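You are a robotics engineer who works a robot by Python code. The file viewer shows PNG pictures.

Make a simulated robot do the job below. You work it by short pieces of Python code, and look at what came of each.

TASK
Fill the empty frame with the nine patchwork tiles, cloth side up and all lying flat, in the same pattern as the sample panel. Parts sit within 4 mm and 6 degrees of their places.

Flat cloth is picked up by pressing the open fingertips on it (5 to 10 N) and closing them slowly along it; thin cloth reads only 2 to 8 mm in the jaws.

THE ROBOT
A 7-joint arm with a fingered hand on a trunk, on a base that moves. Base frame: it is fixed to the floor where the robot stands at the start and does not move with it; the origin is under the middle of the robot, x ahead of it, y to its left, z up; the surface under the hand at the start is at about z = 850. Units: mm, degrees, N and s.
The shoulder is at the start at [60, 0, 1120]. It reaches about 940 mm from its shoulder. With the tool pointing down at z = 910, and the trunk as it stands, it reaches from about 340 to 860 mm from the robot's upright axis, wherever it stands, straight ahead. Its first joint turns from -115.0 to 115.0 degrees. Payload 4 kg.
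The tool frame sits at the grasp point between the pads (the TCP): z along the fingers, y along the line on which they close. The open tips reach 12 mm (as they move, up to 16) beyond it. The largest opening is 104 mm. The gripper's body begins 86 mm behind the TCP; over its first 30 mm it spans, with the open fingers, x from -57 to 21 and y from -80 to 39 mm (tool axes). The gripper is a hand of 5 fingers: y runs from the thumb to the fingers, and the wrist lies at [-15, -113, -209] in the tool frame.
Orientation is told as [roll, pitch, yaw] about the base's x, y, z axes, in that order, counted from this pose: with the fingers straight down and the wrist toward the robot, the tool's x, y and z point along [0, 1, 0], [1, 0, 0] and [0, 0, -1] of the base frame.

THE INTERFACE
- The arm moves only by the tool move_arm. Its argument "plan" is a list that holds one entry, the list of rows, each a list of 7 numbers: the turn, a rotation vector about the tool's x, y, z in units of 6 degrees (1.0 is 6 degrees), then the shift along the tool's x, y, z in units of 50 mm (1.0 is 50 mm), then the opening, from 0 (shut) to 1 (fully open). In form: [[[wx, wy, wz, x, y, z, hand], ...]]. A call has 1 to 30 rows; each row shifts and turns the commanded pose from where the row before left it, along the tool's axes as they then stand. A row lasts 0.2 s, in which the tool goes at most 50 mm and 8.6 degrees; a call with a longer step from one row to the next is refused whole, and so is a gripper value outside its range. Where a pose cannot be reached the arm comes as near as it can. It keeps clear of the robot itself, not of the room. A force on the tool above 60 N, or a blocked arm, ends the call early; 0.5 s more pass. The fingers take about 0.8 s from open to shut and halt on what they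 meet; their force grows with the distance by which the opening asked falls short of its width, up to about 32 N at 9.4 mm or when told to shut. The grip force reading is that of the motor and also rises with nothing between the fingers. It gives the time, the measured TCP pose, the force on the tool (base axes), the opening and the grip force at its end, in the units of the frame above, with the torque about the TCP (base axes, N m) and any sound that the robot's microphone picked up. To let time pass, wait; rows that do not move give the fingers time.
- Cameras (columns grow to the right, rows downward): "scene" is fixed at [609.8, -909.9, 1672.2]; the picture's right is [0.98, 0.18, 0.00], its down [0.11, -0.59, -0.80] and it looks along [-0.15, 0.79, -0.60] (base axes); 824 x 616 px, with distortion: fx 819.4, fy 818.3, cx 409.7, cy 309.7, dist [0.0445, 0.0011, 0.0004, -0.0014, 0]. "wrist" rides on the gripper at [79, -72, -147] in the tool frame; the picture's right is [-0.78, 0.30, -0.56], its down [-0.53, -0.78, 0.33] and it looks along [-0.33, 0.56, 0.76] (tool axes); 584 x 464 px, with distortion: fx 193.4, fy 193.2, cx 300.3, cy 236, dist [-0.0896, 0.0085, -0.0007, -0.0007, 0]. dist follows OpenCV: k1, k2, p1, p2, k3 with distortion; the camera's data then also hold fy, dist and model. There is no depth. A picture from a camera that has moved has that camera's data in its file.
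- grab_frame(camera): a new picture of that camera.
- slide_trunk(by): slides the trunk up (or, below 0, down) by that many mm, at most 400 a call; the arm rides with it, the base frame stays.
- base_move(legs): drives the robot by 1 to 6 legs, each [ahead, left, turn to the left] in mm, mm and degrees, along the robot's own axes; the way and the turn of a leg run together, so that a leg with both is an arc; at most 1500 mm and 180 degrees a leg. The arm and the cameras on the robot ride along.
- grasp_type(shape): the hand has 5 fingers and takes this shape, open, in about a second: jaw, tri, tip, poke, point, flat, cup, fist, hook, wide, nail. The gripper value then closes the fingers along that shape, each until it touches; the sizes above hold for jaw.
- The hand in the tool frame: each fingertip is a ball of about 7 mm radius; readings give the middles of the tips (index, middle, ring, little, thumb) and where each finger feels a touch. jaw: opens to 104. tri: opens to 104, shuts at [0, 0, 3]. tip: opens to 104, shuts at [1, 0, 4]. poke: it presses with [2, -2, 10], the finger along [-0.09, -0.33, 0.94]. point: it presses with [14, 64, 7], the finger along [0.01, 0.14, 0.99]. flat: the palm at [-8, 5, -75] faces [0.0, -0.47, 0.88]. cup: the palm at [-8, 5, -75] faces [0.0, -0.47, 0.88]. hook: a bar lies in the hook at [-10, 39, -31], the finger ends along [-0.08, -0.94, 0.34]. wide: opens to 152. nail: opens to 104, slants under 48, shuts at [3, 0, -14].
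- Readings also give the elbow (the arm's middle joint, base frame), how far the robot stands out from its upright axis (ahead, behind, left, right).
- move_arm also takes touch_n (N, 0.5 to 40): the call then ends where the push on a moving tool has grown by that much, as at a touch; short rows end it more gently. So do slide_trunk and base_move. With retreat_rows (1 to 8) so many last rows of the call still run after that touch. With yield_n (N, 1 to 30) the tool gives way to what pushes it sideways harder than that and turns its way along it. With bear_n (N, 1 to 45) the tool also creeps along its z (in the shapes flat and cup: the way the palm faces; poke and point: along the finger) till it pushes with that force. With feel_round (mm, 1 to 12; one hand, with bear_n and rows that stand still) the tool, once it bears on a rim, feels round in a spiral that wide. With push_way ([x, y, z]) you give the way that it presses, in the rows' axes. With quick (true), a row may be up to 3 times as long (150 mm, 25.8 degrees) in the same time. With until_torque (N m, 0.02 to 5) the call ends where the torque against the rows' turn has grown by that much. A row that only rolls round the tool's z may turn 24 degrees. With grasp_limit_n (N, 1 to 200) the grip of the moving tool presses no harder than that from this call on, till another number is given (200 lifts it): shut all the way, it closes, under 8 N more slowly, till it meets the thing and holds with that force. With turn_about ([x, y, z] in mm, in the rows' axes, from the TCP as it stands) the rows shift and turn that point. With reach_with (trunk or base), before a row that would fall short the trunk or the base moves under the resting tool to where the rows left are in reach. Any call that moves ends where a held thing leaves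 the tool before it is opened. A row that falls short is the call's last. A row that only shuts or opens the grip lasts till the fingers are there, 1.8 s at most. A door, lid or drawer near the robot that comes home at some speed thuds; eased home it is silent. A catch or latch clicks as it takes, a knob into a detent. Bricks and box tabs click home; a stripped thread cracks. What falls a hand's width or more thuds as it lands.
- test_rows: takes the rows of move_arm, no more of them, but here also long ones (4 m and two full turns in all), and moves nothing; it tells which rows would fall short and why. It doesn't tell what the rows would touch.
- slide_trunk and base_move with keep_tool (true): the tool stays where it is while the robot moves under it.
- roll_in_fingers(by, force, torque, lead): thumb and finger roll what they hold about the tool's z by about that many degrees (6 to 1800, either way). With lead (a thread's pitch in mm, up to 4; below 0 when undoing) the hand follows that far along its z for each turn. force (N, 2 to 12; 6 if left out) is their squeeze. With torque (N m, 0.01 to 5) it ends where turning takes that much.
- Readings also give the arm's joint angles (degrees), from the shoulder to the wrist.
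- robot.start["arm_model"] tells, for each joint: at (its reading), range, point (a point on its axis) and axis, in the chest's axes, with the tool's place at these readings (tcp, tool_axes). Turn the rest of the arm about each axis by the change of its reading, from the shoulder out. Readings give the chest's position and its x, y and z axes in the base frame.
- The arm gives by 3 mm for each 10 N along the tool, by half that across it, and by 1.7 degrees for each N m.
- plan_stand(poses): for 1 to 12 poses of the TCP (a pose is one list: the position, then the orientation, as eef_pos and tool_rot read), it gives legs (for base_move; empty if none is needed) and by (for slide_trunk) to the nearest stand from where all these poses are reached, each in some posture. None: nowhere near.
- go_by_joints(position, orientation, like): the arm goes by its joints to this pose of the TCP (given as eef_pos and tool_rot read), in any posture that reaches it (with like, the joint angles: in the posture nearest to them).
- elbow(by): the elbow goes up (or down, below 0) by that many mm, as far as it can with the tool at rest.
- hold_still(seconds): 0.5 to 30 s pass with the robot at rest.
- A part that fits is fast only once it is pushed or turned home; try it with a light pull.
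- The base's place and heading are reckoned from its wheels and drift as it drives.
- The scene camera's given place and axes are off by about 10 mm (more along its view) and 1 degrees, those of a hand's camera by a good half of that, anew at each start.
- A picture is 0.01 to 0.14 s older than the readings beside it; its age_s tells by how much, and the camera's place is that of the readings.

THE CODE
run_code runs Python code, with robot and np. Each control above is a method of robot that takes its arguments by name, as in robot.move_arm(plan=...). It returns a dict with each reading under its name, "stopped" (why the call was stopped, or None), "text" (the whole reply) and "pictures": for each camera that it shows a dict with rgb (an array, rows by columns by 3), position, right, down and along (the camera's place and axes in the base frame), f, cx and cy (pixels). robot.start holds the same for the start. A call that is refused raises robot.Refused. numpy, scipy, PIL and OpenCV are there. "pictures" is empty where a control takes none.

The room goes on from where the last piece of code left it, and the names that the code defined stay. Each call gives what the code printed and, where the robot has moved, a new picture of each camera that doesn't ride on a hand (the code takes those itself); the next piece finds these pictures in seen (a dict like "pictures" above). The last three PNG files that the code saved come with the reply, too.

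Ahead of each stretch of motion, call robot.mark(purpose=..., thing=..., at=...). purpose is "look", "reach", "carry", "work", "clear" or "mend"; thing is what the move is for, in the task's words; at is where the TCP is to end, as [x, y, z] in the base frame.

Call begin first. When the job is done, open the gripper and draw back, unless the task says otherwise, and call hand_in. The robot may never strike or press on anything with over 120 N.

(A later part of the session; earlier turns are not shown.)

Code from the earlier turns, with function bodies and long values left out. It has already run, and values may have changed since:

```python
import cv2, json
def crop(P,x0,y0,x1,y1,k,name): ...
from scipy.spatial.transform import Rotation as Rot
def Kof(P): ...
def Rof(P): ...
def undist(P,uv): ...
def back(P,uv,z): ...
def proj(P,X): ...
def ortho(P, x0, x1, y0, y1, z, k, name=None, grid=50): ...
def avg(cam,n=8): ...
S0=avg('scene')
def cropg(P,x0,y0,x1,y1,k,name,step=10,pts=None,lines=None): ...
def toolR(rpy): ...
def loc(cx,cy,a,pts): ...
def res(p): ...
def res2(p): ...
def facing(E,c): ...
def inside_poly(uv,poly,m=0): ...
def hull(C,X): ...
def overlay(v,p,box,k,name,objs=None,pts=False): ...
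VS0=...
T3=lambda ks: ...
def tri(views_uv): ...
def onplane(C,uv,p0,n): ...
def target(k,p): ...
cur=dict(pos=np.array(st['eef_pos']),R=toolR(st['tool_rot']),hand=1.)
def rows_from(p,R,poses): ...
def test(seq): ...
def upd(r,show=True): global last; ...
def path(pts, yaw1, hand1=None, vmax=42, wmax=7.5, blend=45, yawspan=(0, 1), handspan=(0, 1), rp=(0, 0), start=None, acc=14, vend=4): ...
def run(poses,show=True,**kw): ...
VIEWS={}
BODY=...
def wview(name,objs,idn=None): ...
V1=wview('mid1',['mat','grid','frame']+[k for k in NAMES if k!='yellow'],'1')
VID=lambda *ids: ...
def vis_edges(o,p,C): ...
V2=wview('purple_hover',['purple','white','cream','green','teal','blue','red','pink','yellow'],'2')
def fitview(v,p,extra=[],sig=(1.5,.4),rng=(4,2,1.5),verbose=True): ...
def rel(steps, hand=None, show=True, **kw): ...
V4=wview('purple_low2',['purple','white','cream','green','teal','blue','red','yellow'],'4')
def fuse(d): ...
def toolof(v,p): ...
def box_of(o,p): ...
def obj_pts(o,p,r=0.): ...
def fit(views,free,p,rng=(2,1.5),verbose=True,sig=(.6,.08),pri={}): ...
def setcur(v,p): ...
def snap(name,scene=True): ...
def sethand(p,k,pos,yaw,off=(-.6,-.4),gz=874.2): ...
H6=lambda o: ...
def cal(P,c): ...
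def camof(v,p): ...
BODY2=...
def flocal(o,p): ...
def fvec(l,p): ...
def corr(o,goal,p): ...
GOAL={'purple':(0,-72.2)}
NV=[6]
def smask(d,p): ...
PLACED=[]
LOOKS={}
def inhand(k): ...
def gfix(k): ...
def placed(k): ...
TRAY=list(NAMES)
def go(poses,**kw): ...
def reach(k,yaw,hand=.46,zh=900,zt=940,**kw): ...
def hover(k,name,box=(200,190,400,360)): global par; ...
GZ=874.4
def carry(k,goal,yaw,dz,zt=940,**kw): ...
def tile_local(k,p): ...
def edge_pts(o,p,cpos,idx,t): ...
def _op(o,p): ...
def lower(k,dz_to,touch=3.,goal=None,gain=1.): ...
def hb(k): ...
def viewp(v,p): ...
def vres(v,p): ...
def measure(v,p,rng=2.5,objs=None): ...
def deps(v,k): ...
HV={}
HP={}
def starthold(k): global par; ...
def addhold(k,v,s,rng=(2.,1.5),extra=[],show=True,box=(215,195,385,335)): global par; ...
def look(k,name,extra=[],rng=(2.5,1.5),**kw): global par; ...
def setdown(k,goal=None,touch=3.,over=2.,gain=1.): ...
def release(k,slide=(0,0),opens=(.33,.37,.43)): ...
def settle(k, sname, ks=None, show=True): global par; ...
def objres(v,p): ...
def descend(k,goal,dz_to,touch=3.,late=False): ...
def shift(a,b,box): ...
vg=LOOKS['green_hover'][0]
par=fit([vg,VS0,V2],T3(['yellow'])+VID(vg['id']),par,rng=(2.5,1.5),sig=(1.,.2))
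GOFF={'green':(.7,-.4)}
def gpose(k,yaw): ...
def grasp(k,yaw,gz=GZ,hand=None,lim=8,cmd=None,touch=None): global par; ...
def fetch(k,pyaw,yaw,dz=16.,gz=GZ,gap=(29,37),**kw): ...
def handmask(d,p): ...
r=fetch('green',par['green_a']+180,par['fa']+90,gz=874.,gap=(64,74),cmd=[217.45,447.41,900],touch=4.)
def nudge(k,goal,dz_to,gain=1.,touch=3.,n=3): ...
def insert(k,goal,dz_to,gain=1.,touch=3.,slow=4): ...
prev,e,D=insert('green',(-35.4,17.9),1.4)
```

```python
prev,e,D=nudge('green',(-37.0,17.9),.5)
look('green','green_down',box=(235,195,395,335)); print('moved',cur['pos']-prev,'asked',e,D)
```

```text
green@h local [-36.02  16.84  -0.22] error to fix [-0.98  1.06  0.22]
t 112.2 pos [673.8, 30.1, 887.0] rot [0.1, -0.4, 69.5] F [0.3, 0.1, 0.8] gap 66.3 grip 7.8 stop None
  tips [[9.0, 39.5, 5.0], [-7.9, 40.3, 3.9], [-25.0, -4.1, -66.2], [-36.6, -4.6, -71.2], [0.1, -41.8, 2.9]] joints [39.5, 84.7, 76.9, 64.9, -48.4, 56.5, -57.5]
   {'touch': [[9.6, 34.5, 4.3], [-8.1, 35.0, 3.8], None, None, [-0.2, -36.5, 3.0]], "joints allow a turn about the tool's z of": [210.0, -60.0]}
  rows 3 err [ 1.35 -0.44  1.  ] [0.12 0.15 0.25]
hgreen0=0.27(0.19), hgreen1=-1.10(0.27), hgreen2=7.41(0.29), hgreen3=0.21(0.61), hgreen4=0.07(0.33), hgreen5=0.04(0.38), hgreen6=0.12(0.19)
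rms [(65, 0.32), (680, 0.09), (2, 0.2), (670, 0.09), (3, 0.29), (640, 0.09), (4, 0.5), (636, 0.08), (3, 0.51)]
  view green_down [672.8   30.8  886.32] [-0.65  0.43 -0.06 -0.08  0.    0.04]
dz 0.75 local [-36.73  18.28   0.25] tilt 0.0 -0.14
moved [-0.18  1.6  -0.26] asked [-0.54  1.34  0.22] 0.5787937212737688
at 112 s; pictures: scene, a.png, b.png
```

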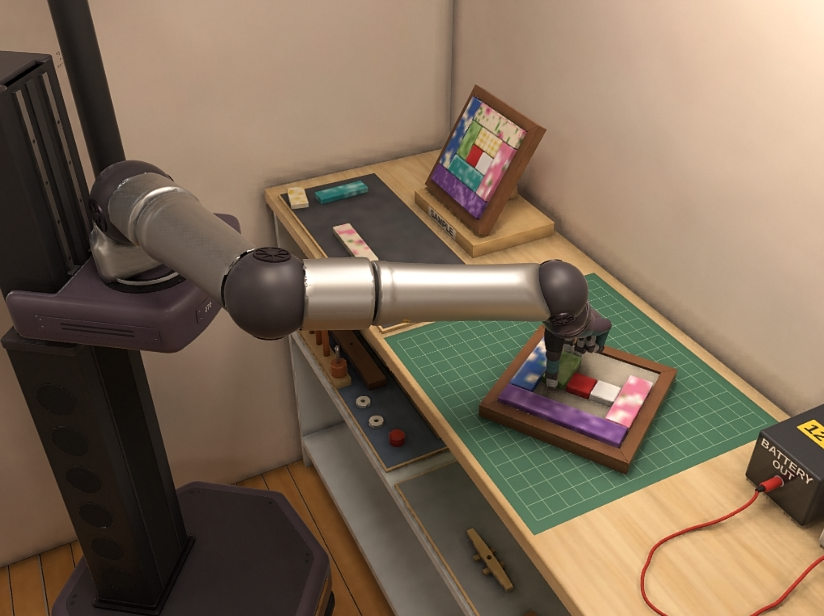

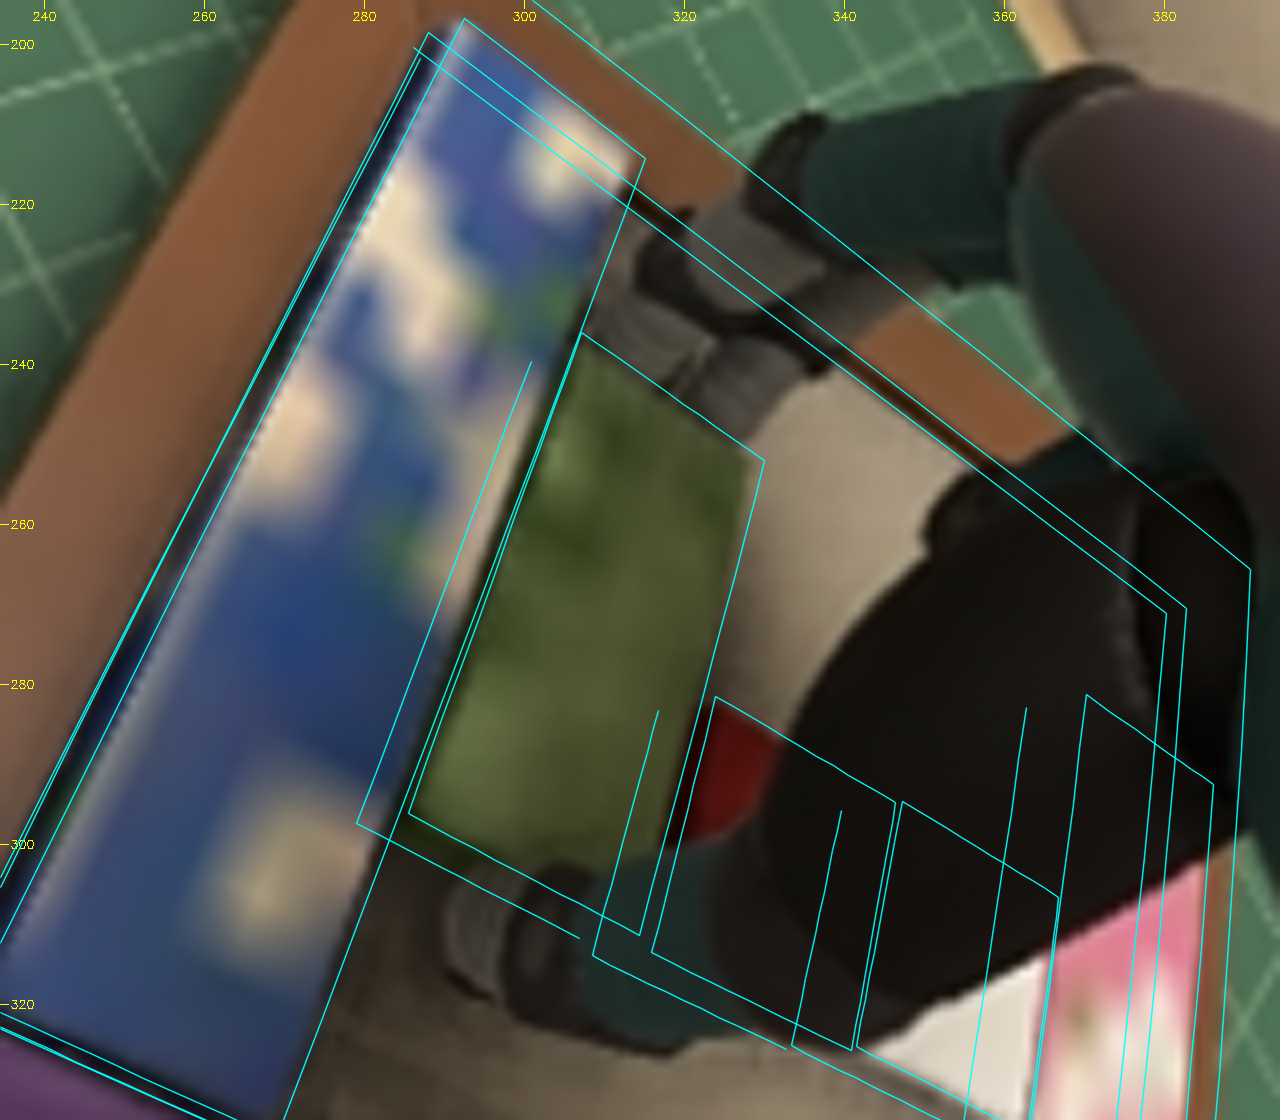

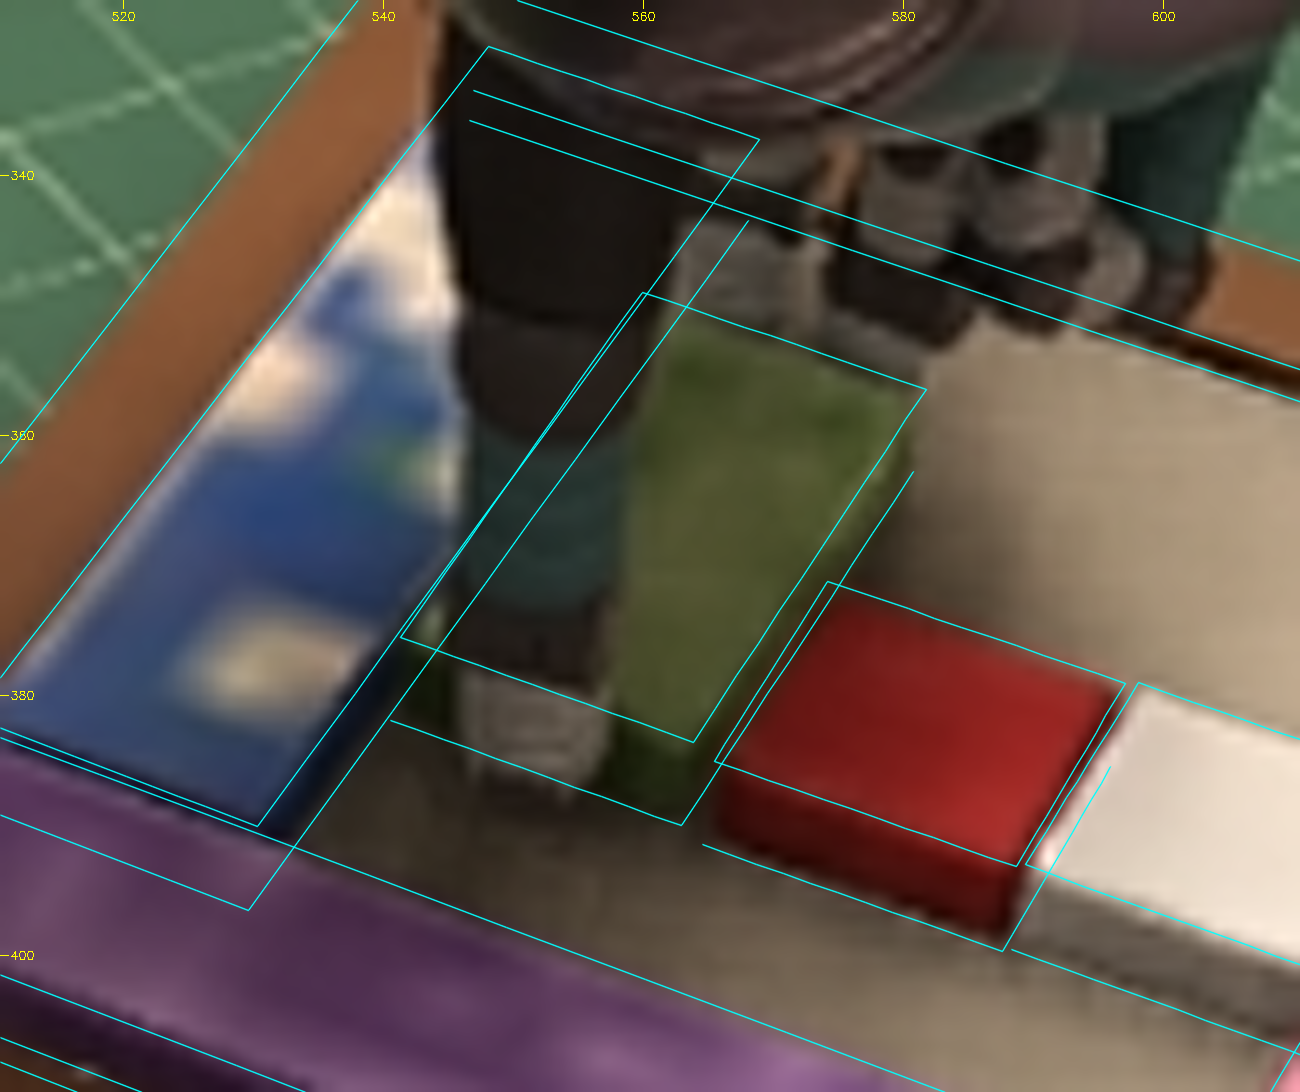

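```python
v=release('green',slide=(-.2,-.6),opens=(.68,.72,.77))
CMD={}
def reach(k,yaw,hand=.46,zh=900,zt=940,**kw):
    c,R=gpose(k,yaw); x,y=cur['pos'][:2]; CMD[k]=[c[0],c[1],zh]
    robot.mark(purpose='reach',thing=k+' patchwork tile',at=[float(c[0]),float(c[1]),874.])
    return go(path([(x,y,zt),(c[0],c[1],zt+10),(c[0],c[1],zh)],yaw,hand,blend=35,yawspan=(.06,.93),handspan=(.15,.6),**kw))
r=reach('cream',par['cream_a']+90)
if r: hover('cream','cream_hover',(100,120,420,400)); settle('green','cream_hover',['green','blue'])
```

```text
t 114.1 pos [671.7, 29.8, 887.2] rot [0.1, -0.4, 69.5] F [-0.7, 0.1, 0.3] gap 80.7 grip 0.2 stop None
  tips [[9.1, 46.9, 4.8], [-8.8, 47.5, 3.0], [-24.8, -6.8, -55.6], [-35.8, -7.7, -62.4], [-0.9, -48.2, 3.1]] joints [39.6, 84.6, 77.0, 64.9, -48.3, 56.7, -57.5]
   {"joints allow a turn about the tool's z of": [210.0, -60.0]}
  rows 5 err [-0.7  -0.51  0.08] [0.11 0.13 0.03]
t 119.4 pos [282.1, 341.4, 898.0] rot [-0.2, 0.2, 35.2] F [-0.4, 0.4, 0.1] gap 48.0 grip 0.0 stop None
  tips [[8.8, 30.8, 3.6], [-9.7, 31.5, 3.9], [-25.0, -5.9, -54.9], [-35.3, -7.8, -60.6], [0.2, -32.6, 2.9]] joints [-89.0, 31.6, -29.7, 129.7, 20.5, -10.6, 10.9]
   {"joints allow a turn about the tool's z of": [0.0, -50.0]}
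  rows 17 err [-0.66  0.92 -2.  ] [-0.28  0.05 -0.3 ]
  elbow [62.5, 181.7, 1422.4]

rms [(398, 0.33)]
  view cream_hover [282.59 340.77 898.2 ] [ 0.31 -1.03  0.33 -0.08  0.11  0.25]
[-0.24  0.27 35.5 ]
green@f_x=671.82(0.18), green@f_y=30.08(0.19), green@f_a=70.53(0.40), blue@f_x=638.45(0.22), blue@f_y=42.13(0.40), blue@f_a=-110.98(0.24)
rms [(671, 0.09), (72, 0.14)]
  view green_rel [672.58  30.51 887.5 ] [-0.34  0.52  0.3  -0.06  0.04  0.02]
purple [ -0.79 -72.74  -0.15]
blue [-72.61  17.71  -0.17]
pink [72.89 -0.27 -0.11]
white [37.29  0.77  0.02]
red [ 1.22 -0.33  0.99]
green [-37.13  18.31   1.35]
at 119 s; pictures: scene, a.png, b.png, c.png
```

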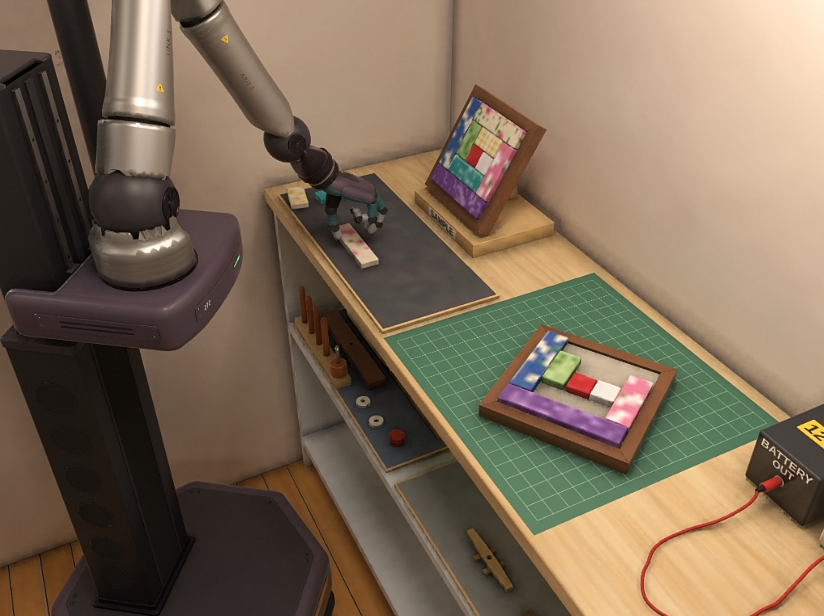

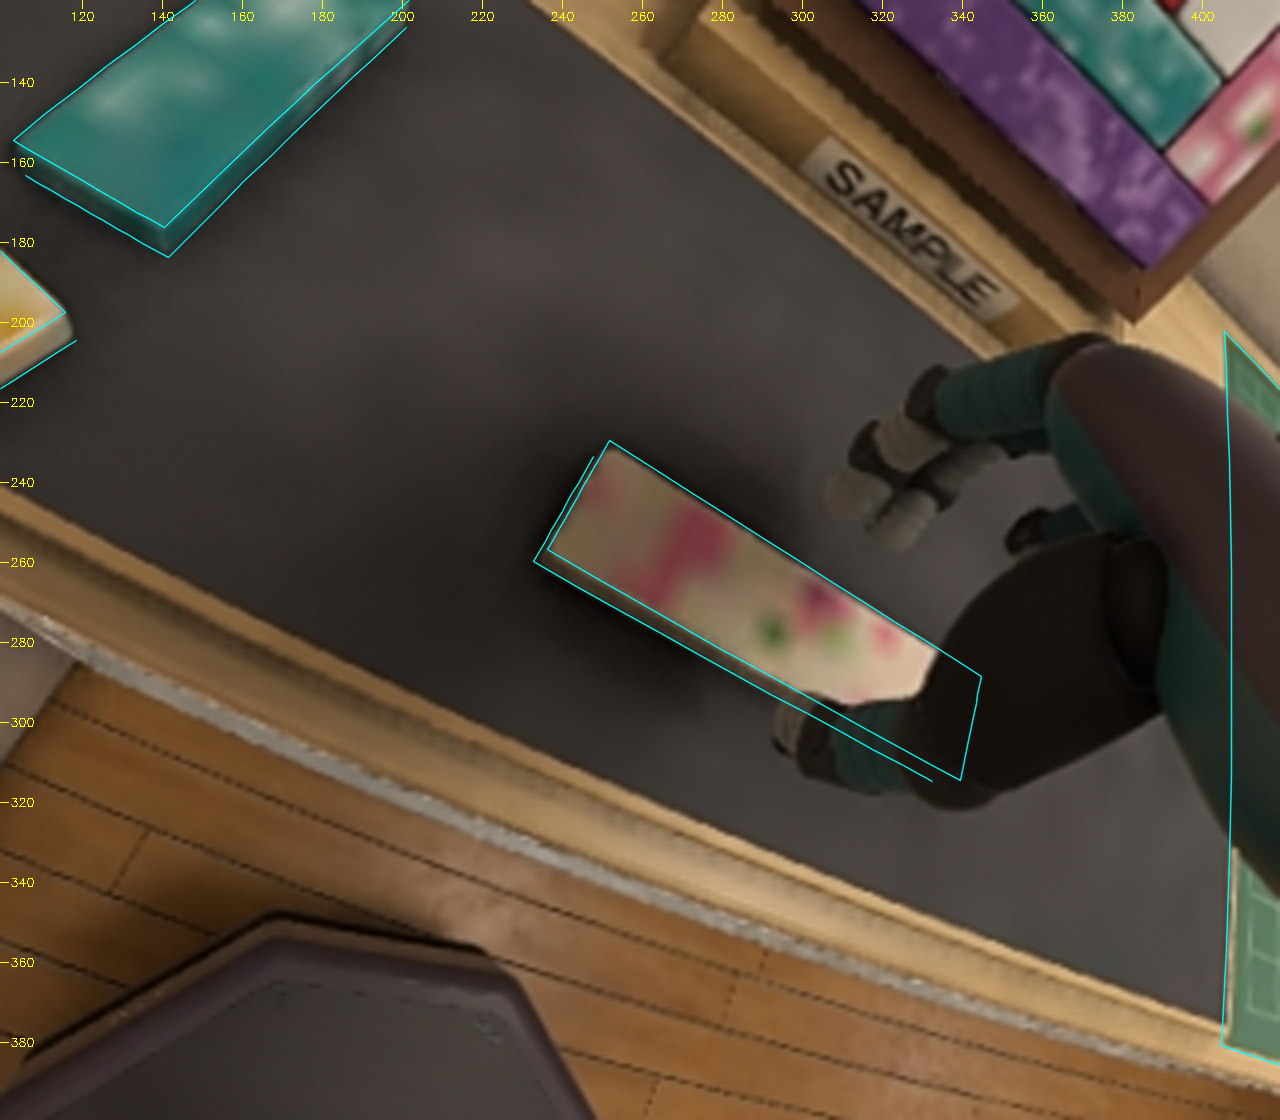

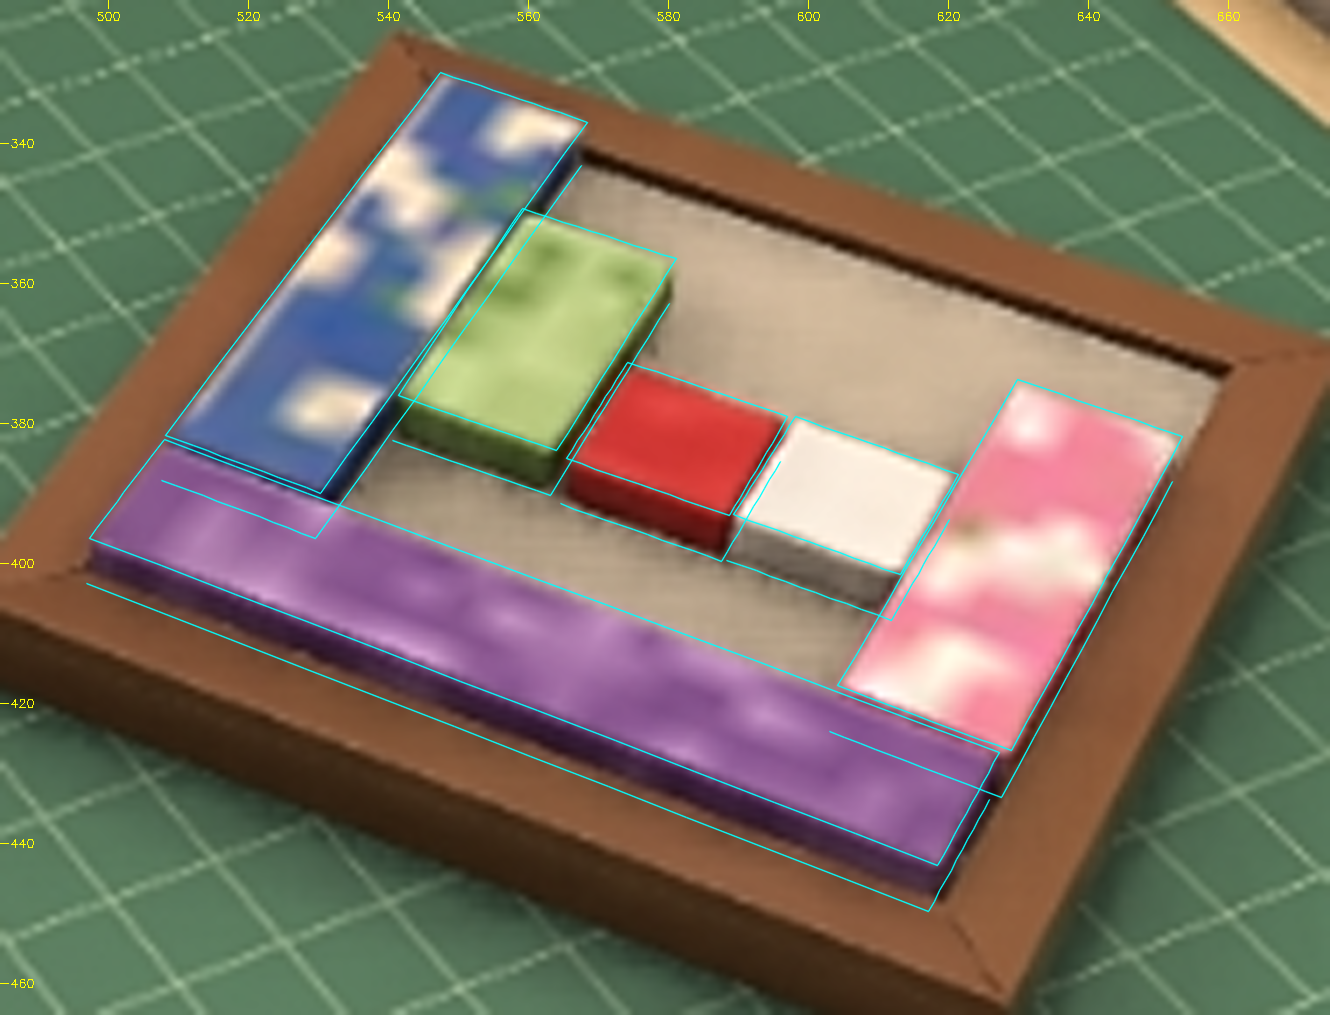

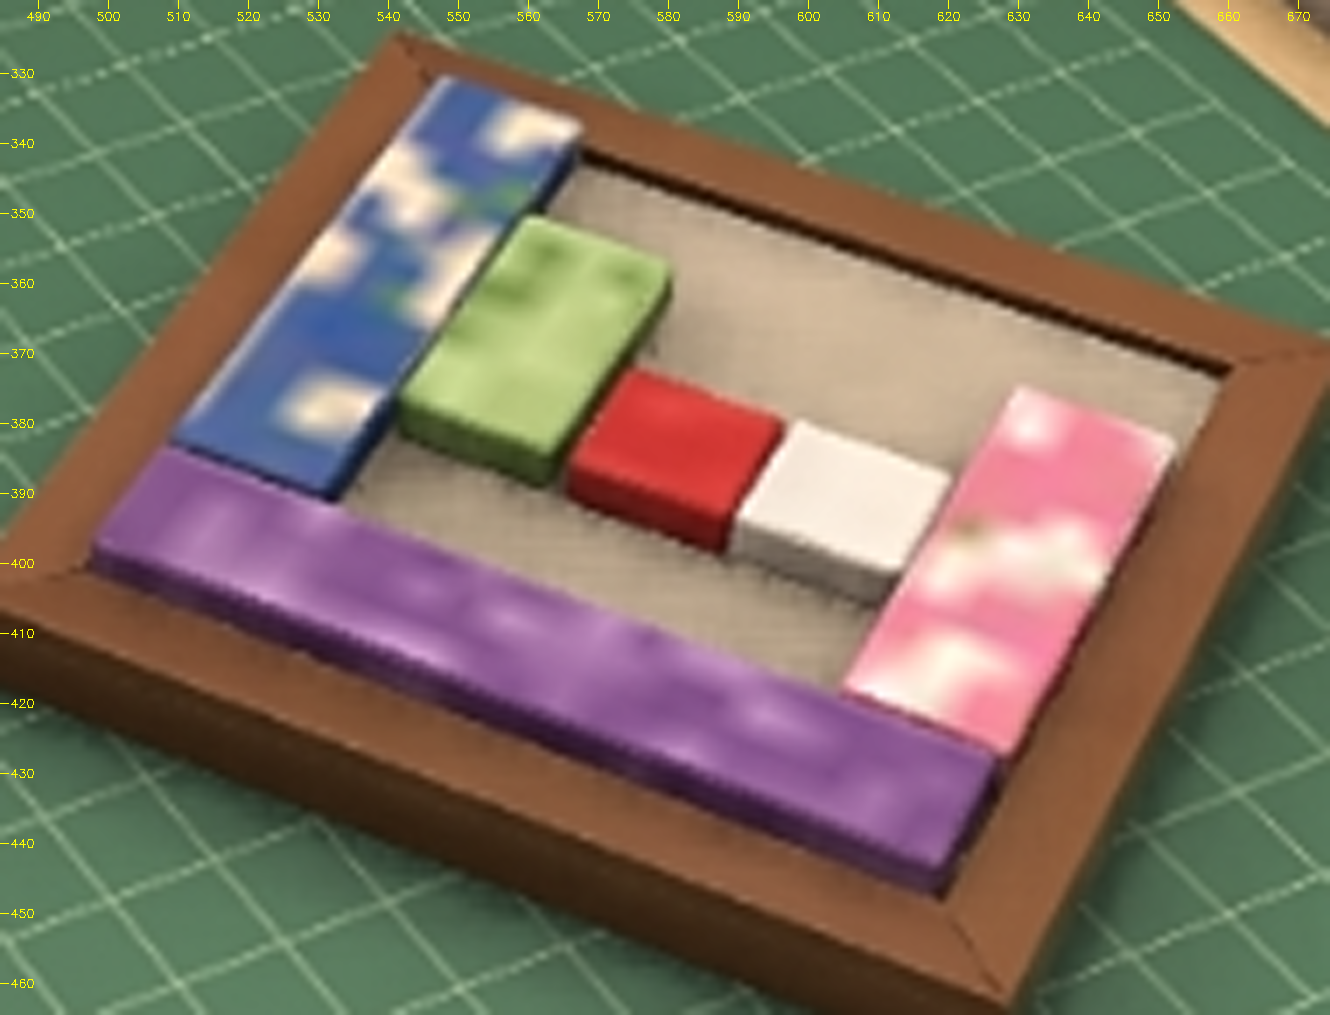

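```python
vc=LOOKS['cream_hover'][0]; print(objres(vc,par))
a=S0['rgb']; b=VIEWS['green_low']['s']['rgb']
print('teal',shift(a,b,(312,177,370,200)),'yellow',shift(a,b,(283,183,311,211)),'cream',shift(a,b,(330,226,356,236)))
vg=LOOKS['green_hover'][0]; vgg=LOOKS['green_grip'][0]
p=fit([vc,vg,vgg,VS0,V2,V4,V1],T3(['yellow','teal','cream','green'])+VID(vc['id'],vg['id'],vgg['id'],'2','4','1'),par,rng=(2,1.5),sig=(.7,.12)); print(objres(vc,p))
overlay(vc,p,(0,40,330,330),4,'a.png',pts=True);
```

```text
{'mat': {0: (18, 0.22), 1: (10, 0.33), 3: (8, -0.03)}, 'grid': 0.72, 'cream': {0: (33, 0.08), 2: (25, -0.25), 6: (23, -0.34)}, 'teal': {0: (35, -0.36), 1: (16, -0.41), 2: (32, -0.2), 3: (12, 0.44), 5: (14, -0.21), 6: (32, 0.07)}, 'yellow': {0: (39, -0.01), 1: (19, -0.5), 2: (33, -0.55), 3: (22, 0.04), 5: (18, -0.07)}}
teal (array([-0.04, -0.01], dtype=float32), 0.9984794761299003) yellow (array([-0.04, -0.  ], dtype=float32), 0.9986332983454467) cream (array([-0.04, -0.09], dtype=float32), 0.9965694200953146)
yellow_x=125.36(0.12), yellow_y=498.16(0.13), yellow_a=114.34(0.15), teal_x=208.16(0.11), teal_y=535.79(0.09), teal_a=39.05(0.06), cream_x=282.72(0.08), cream_y=339.85(0.08), cream_a=-54.48(0.04), green_x=218.05(0.08), green_y=447.42(0.08), green_a=-81.25(0.07)
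rms [(403, 0.2), (323, 0.12), (255, 0.14), (1358, 0.1), (897, 0.14), (847, 0.15), (679, 0.14)]
  view cream_hover [282.59 341.57 897.41] [ 0.31 -0.23 -0.45 -0.04 -0.03  0.03]
  view green_hover [216.66 446.94 897.46] [-0.04 -0.24 -0.39  0.01  0.03  0.01]
  view green_grip [218.77 447.92 873.45] [-0.38 -1.   -0.66  0.01  0.05  0.08]
  view purple_hover [355.52 428.09 909.48] [-0.49 -0.19 -0.07  0.04 -0.11 -0.04]
  view purple_low2 [357.44 431.05 870.04] [ 0.48 -0.3  -0.2  -0.01 -0.03  0.02]
  view mid1 [ 403.66  254.53 1029.11] [ 0.48  0.66 -0.    0.   -0.07  0.04]
{'mat': {0: (19, 0.03), 1: (9, 0.08), 3: (8, -0.04)}, 'grid': 0.5, 'cream': {0: (33, -0.01), 2: (24, -0.1), 6: (25, -0.14)}, 'teal': {0: (35, -0.1), 1: (16, -0.03), 2: (33, -0.22), 3: (12, 0.14), 5: (15, 0.29), 6: (32, 0.06)}, 'yellow': {0: (39, -0.18), 1: (19, -0.27), 2: (33, -0.18), 3: (22, 0.08), 5: (18, 0.23)}}
at 119 s; pictures: a.png
```

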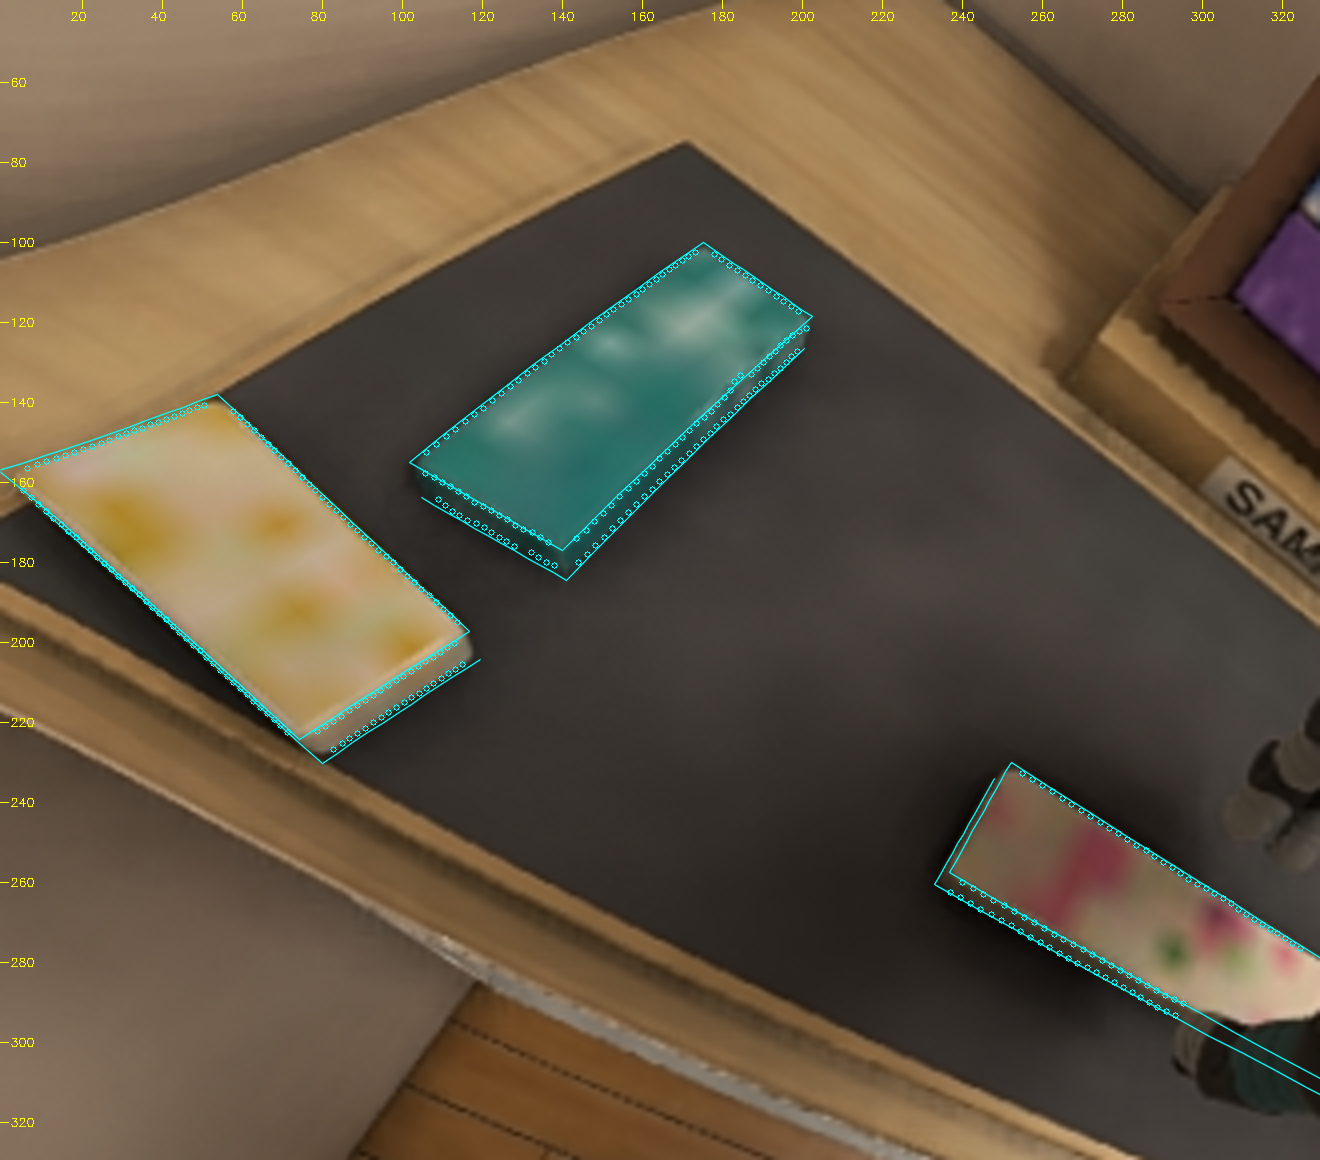

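```python
par=p; setcur(vc,par)
GOAL['cream']=(17.9,73.0)
r=fetch('cream',par['cream_a']+90,par['fa']+90,gz=875.,cmd=CMD['cream'])
if r: look('cream','cream_over')
```

```text
t 122.3 pos [282.1, 339.4, 874.0] rot [0.2, 0.0, 35.8] F [0.5, -0.3, -0.3] gap 32.3 grip 7.5 stop None
  tips [[8.2, 23.7, 3.6], [-9.0, 22.7, 4.0], [-24.9, -6.9, -59.9], [-36.0, -7.4, -66.8], [-0.2, -23.8, 3.2]] joints [-83.4, 35.1, -23.8, 129.8, 17.9, -15.7, 13.1]
   {'mean force': [0.17, -0.03, 0.13], 'touch': [[8.2, 17.6, 3.6], [-8.6, 16.8, 2.4], None, None, [-0.7, -17.9, 2.7]], "joints allow a turn about the tool's z of": [10.0, -50.0]}
  rows 7 err [-0.59 -1.17 -1.  ] [0.16 0.12 0.28]

rms [(306, 0.18)]
  view cream_grip [283.12 340.08 874.21] [ 0.19  0.83 -0.3   0.05 -0.   -0.05]
in hand from tray [ 0.02 -0.47  7.77] [ 0.07 -0.18  0.27]
t 127.7 pos [741.9, 63.7, 901.7] rot [0.1, 0.1, 69.2] F [0.1, -0.4, -1.5] gap 31.6 grip 8.0 stop None
  tips [[7.2, 21.8, 4.3], [-9.3, 22.3, 3.2], [-25.4, -4.7, -64.9], [-36.7, -5.6, -70.3], [-0.2, -23.8, 3.2]] joints [23.2, 82.9, 68.0, 41.0, -34.9, 62.1, -65.3]
   {'touch': [[7.8, 18.4, 3.6], [-9.3, 18.2, 2.7], None, None, [-0.4, -17.8, 3.0]], "joints allow a turn about the tool's z of": [160.0, -20.0]}
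  rows 20 err [-1.1   1.31 -0.53] [-0.06  0.13  0.01]
  elbow [377.6, -136.5, 1166.3]
hcream0=-0.57(0.30), hcream1=-0.72(0.21), hcream2=8.28(0.25), hcream3=-0.52(0.42), hcream4=-1.18(0.27), hcream5=0.37(0.25), hcream6=1.25(0.20)
rms [(65, 0.28), (674, 0.12), (93, 0.23)]
  view cream_over [742.27  63.05 903.13] [-0.74 -0.41  0.39 -0.06 -0.03 -0.08]
dz 16.69 local [17.57 73.43 -0.52] tilt 0.48 -1.16
at 128 s; pictures: scene, a.png, b.png
```

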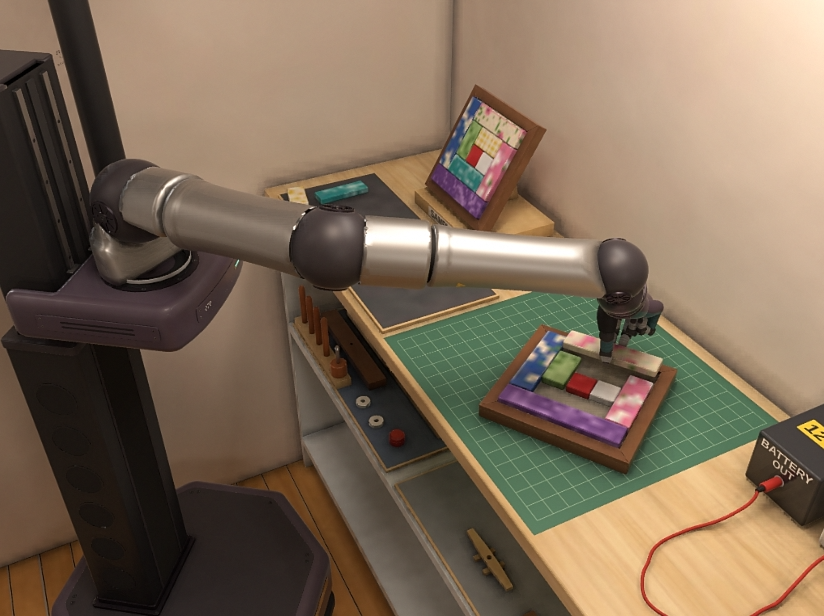

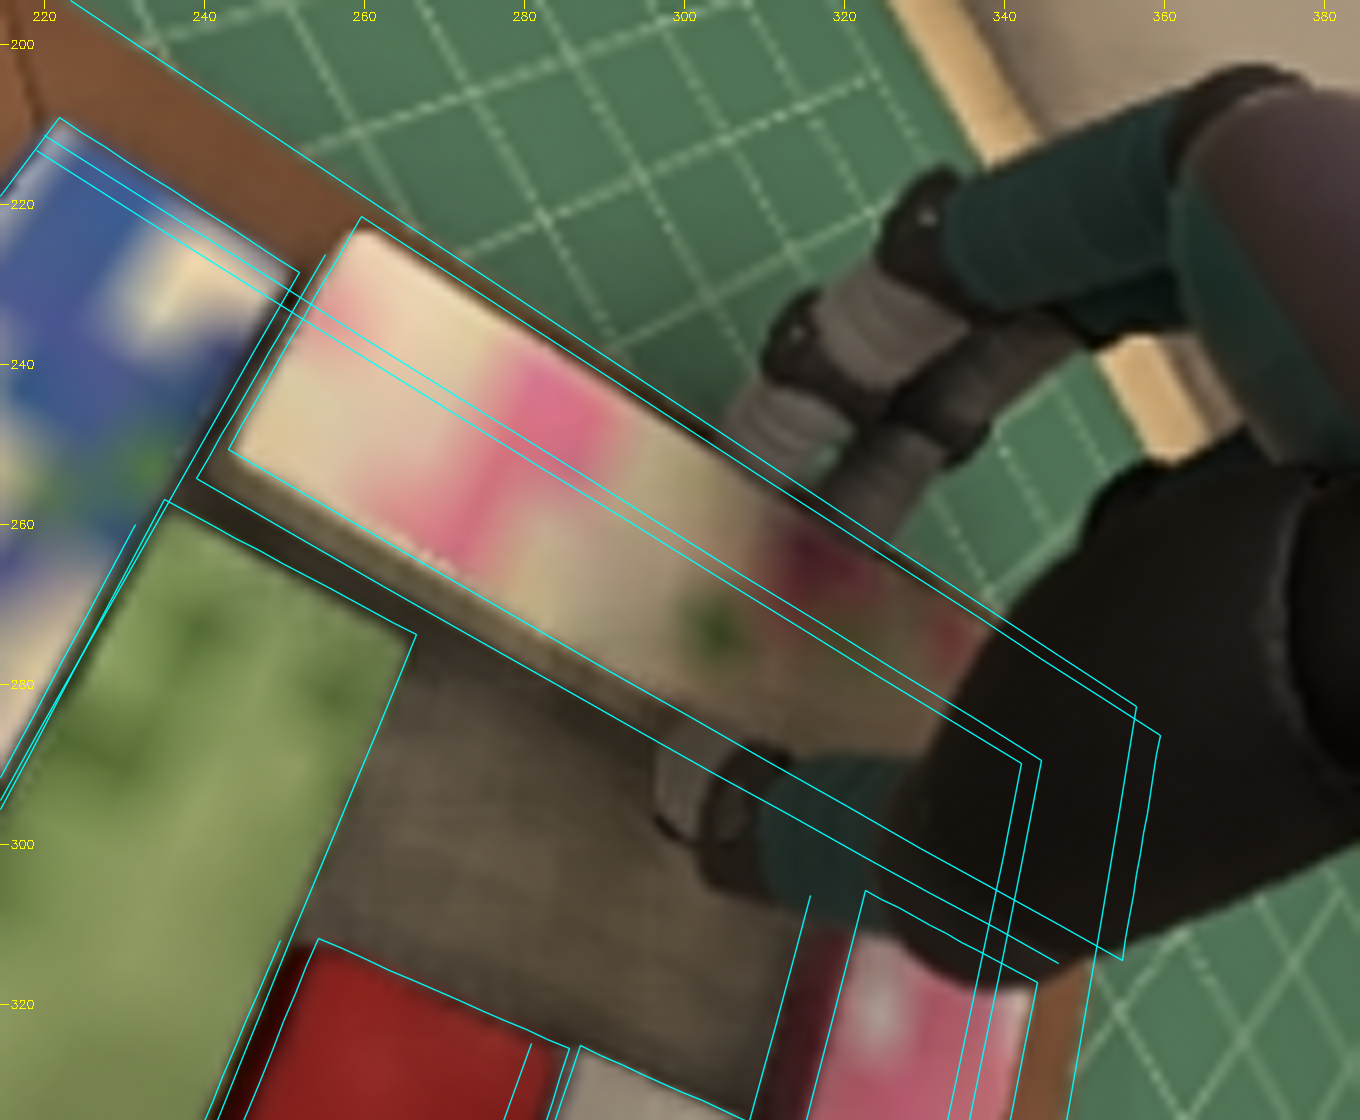

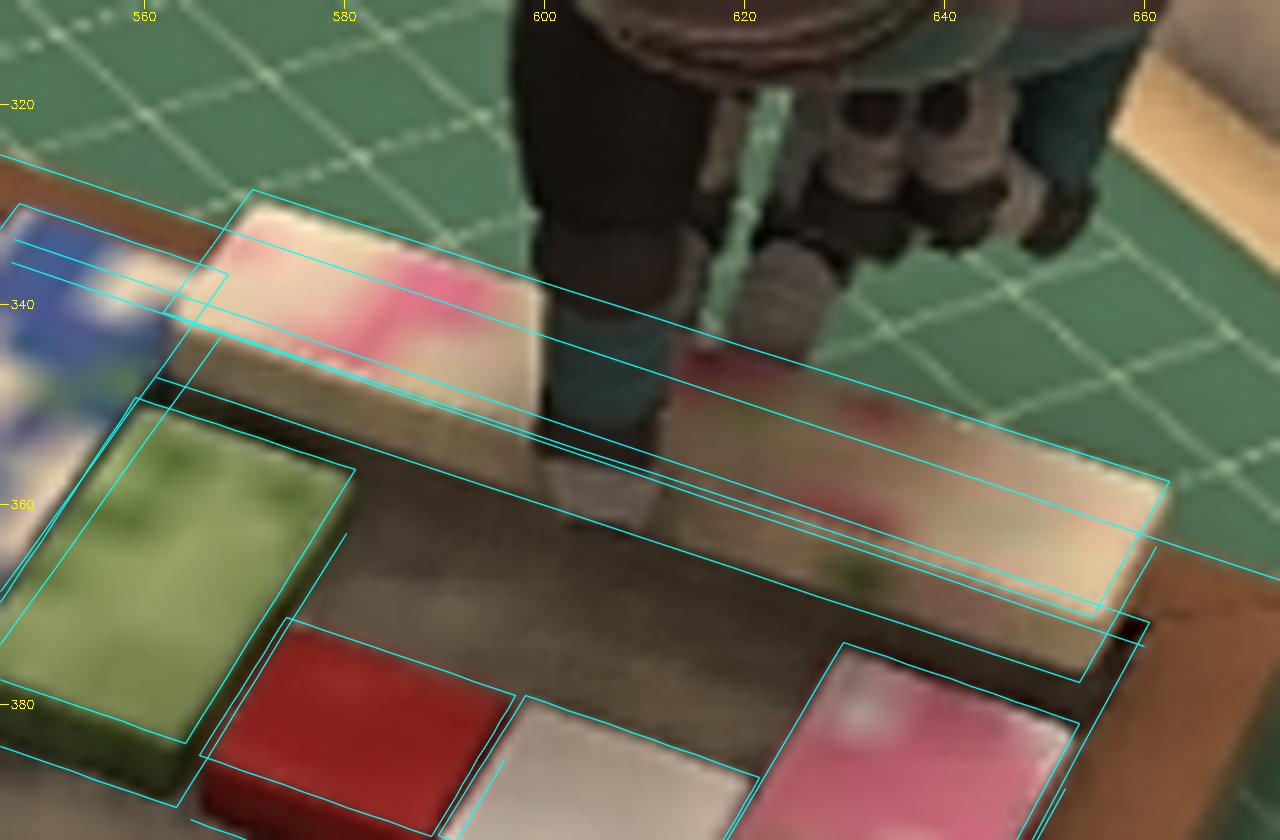

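```python
v,s=LOOKS['cream_over']; HV['cream']=[]
HP['cream'].update(hcream4=(0,1.5),hcream0=(0,.8),hcream2=(8.2,.8),hcream3=(0,1.)); HP['cream'].pop('hcream6')
addhold('cream',v,s,rng=(2,1.5,1.5))
def neighbours(names,ks,scenes=[],verbose=True):
    global par
    V=[]; ids=[]
    for n in names:
        v0=LOOKS[n][0]; v=dict(v0); h=[v0['hold'][0]+'@h'] if 'hold' in v0 else []
        v['objs']=['mat','grid','frame']+[q+'@f' for q in ks]; v['occ']=h+[q+'@f' for q in PLACED if q not in ks]; V.append(v); ids.append(v['id'])
    for n in scenes:
        d=VIEWS[n]; V.append(dict(cam='scene',P=d['s'],objs=[q+'@f' for q in ks],occ=['frame']+[q+'@f' for q in PLACED if q not in ks],mask=smask(d,par)))
    par=fit(V,VID(*ids)+T3([q+'@f' for q in ks]),par,rng=(1.5,1.2),sig=(1.,.2),verbose=verbose)
    for q in PLACED: print(q,flocal(q+'@f',par))
neighbours(['cream_over','green_rel'],['blue','green','red','white','pink','purple'],['cream_hover'])
overlay(v,par,(200,190,385,350),7,'a.png',objs=['frame','cream@h']+[q+'@f' for q in PLACED])
```

```text
hcream0=-0.92(0.37), hcream1=-0.68(0.28), hcream2=8.33(0.31), hcream3=-0.66(0.46), hcream4=-1.38(0.37), hcream5=0.15(0.36)
rms [(676, 0.11), (93, 0.13)]
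  view cream_over [742.28  63.05 903.13] [-0.73 -0.41  0.39 -0.06 -0.03 -0.08]
dz 16.64 local [17.93 73.47 -0.31] tilt 0.62 -1.36
blue@f_x=638.89(0.06), blue@f_y=42.41(0.08), blue@f_a=-110.90(0.06), green@f_x=671.73(0.09), green@f_y=30.15(0.09), green@f_a=69.75(0.21), red@f_x=701.07(0.16), red@f_y=-1.13(0.11), red@f_a=-20.70(0.49), white@f_x=735.13(0.13), white@f_y=-12.53(0.11), white@f_a=-21.18(0.49), pink@f_x=767.91(0.09), pink@f_y=-26.95(0.13), pink@f_a=-110.90(0.14), purple@f_x=673.47(0.06), purple@f_y=-67.63(0.05), purple@f_a=-20.84(0.04)
rms [(1194, 0.18), (910, 0.17), (256, 0.23)]
  view cream_over [742.3   63.27 903.14] [-0.71 -0.19  0.39 -0.1  -0.02 -0.05]
  view green_rel [672.9   30.31 887.49] [-0.01  0.32  0.29 -0.02  0.15  0.  ]
purple [ -0.87 -72.44  -0.03]
blue [-72.29  18.13  -0.08]
pink [72.95 -0.86 -0.08]
white [37.19  0.97 -0.37]
red [ 1.3  -0.48  0.11]
green [-37.24  18.34   0.56]
at 128 s; pictures: b.png, a.png
```

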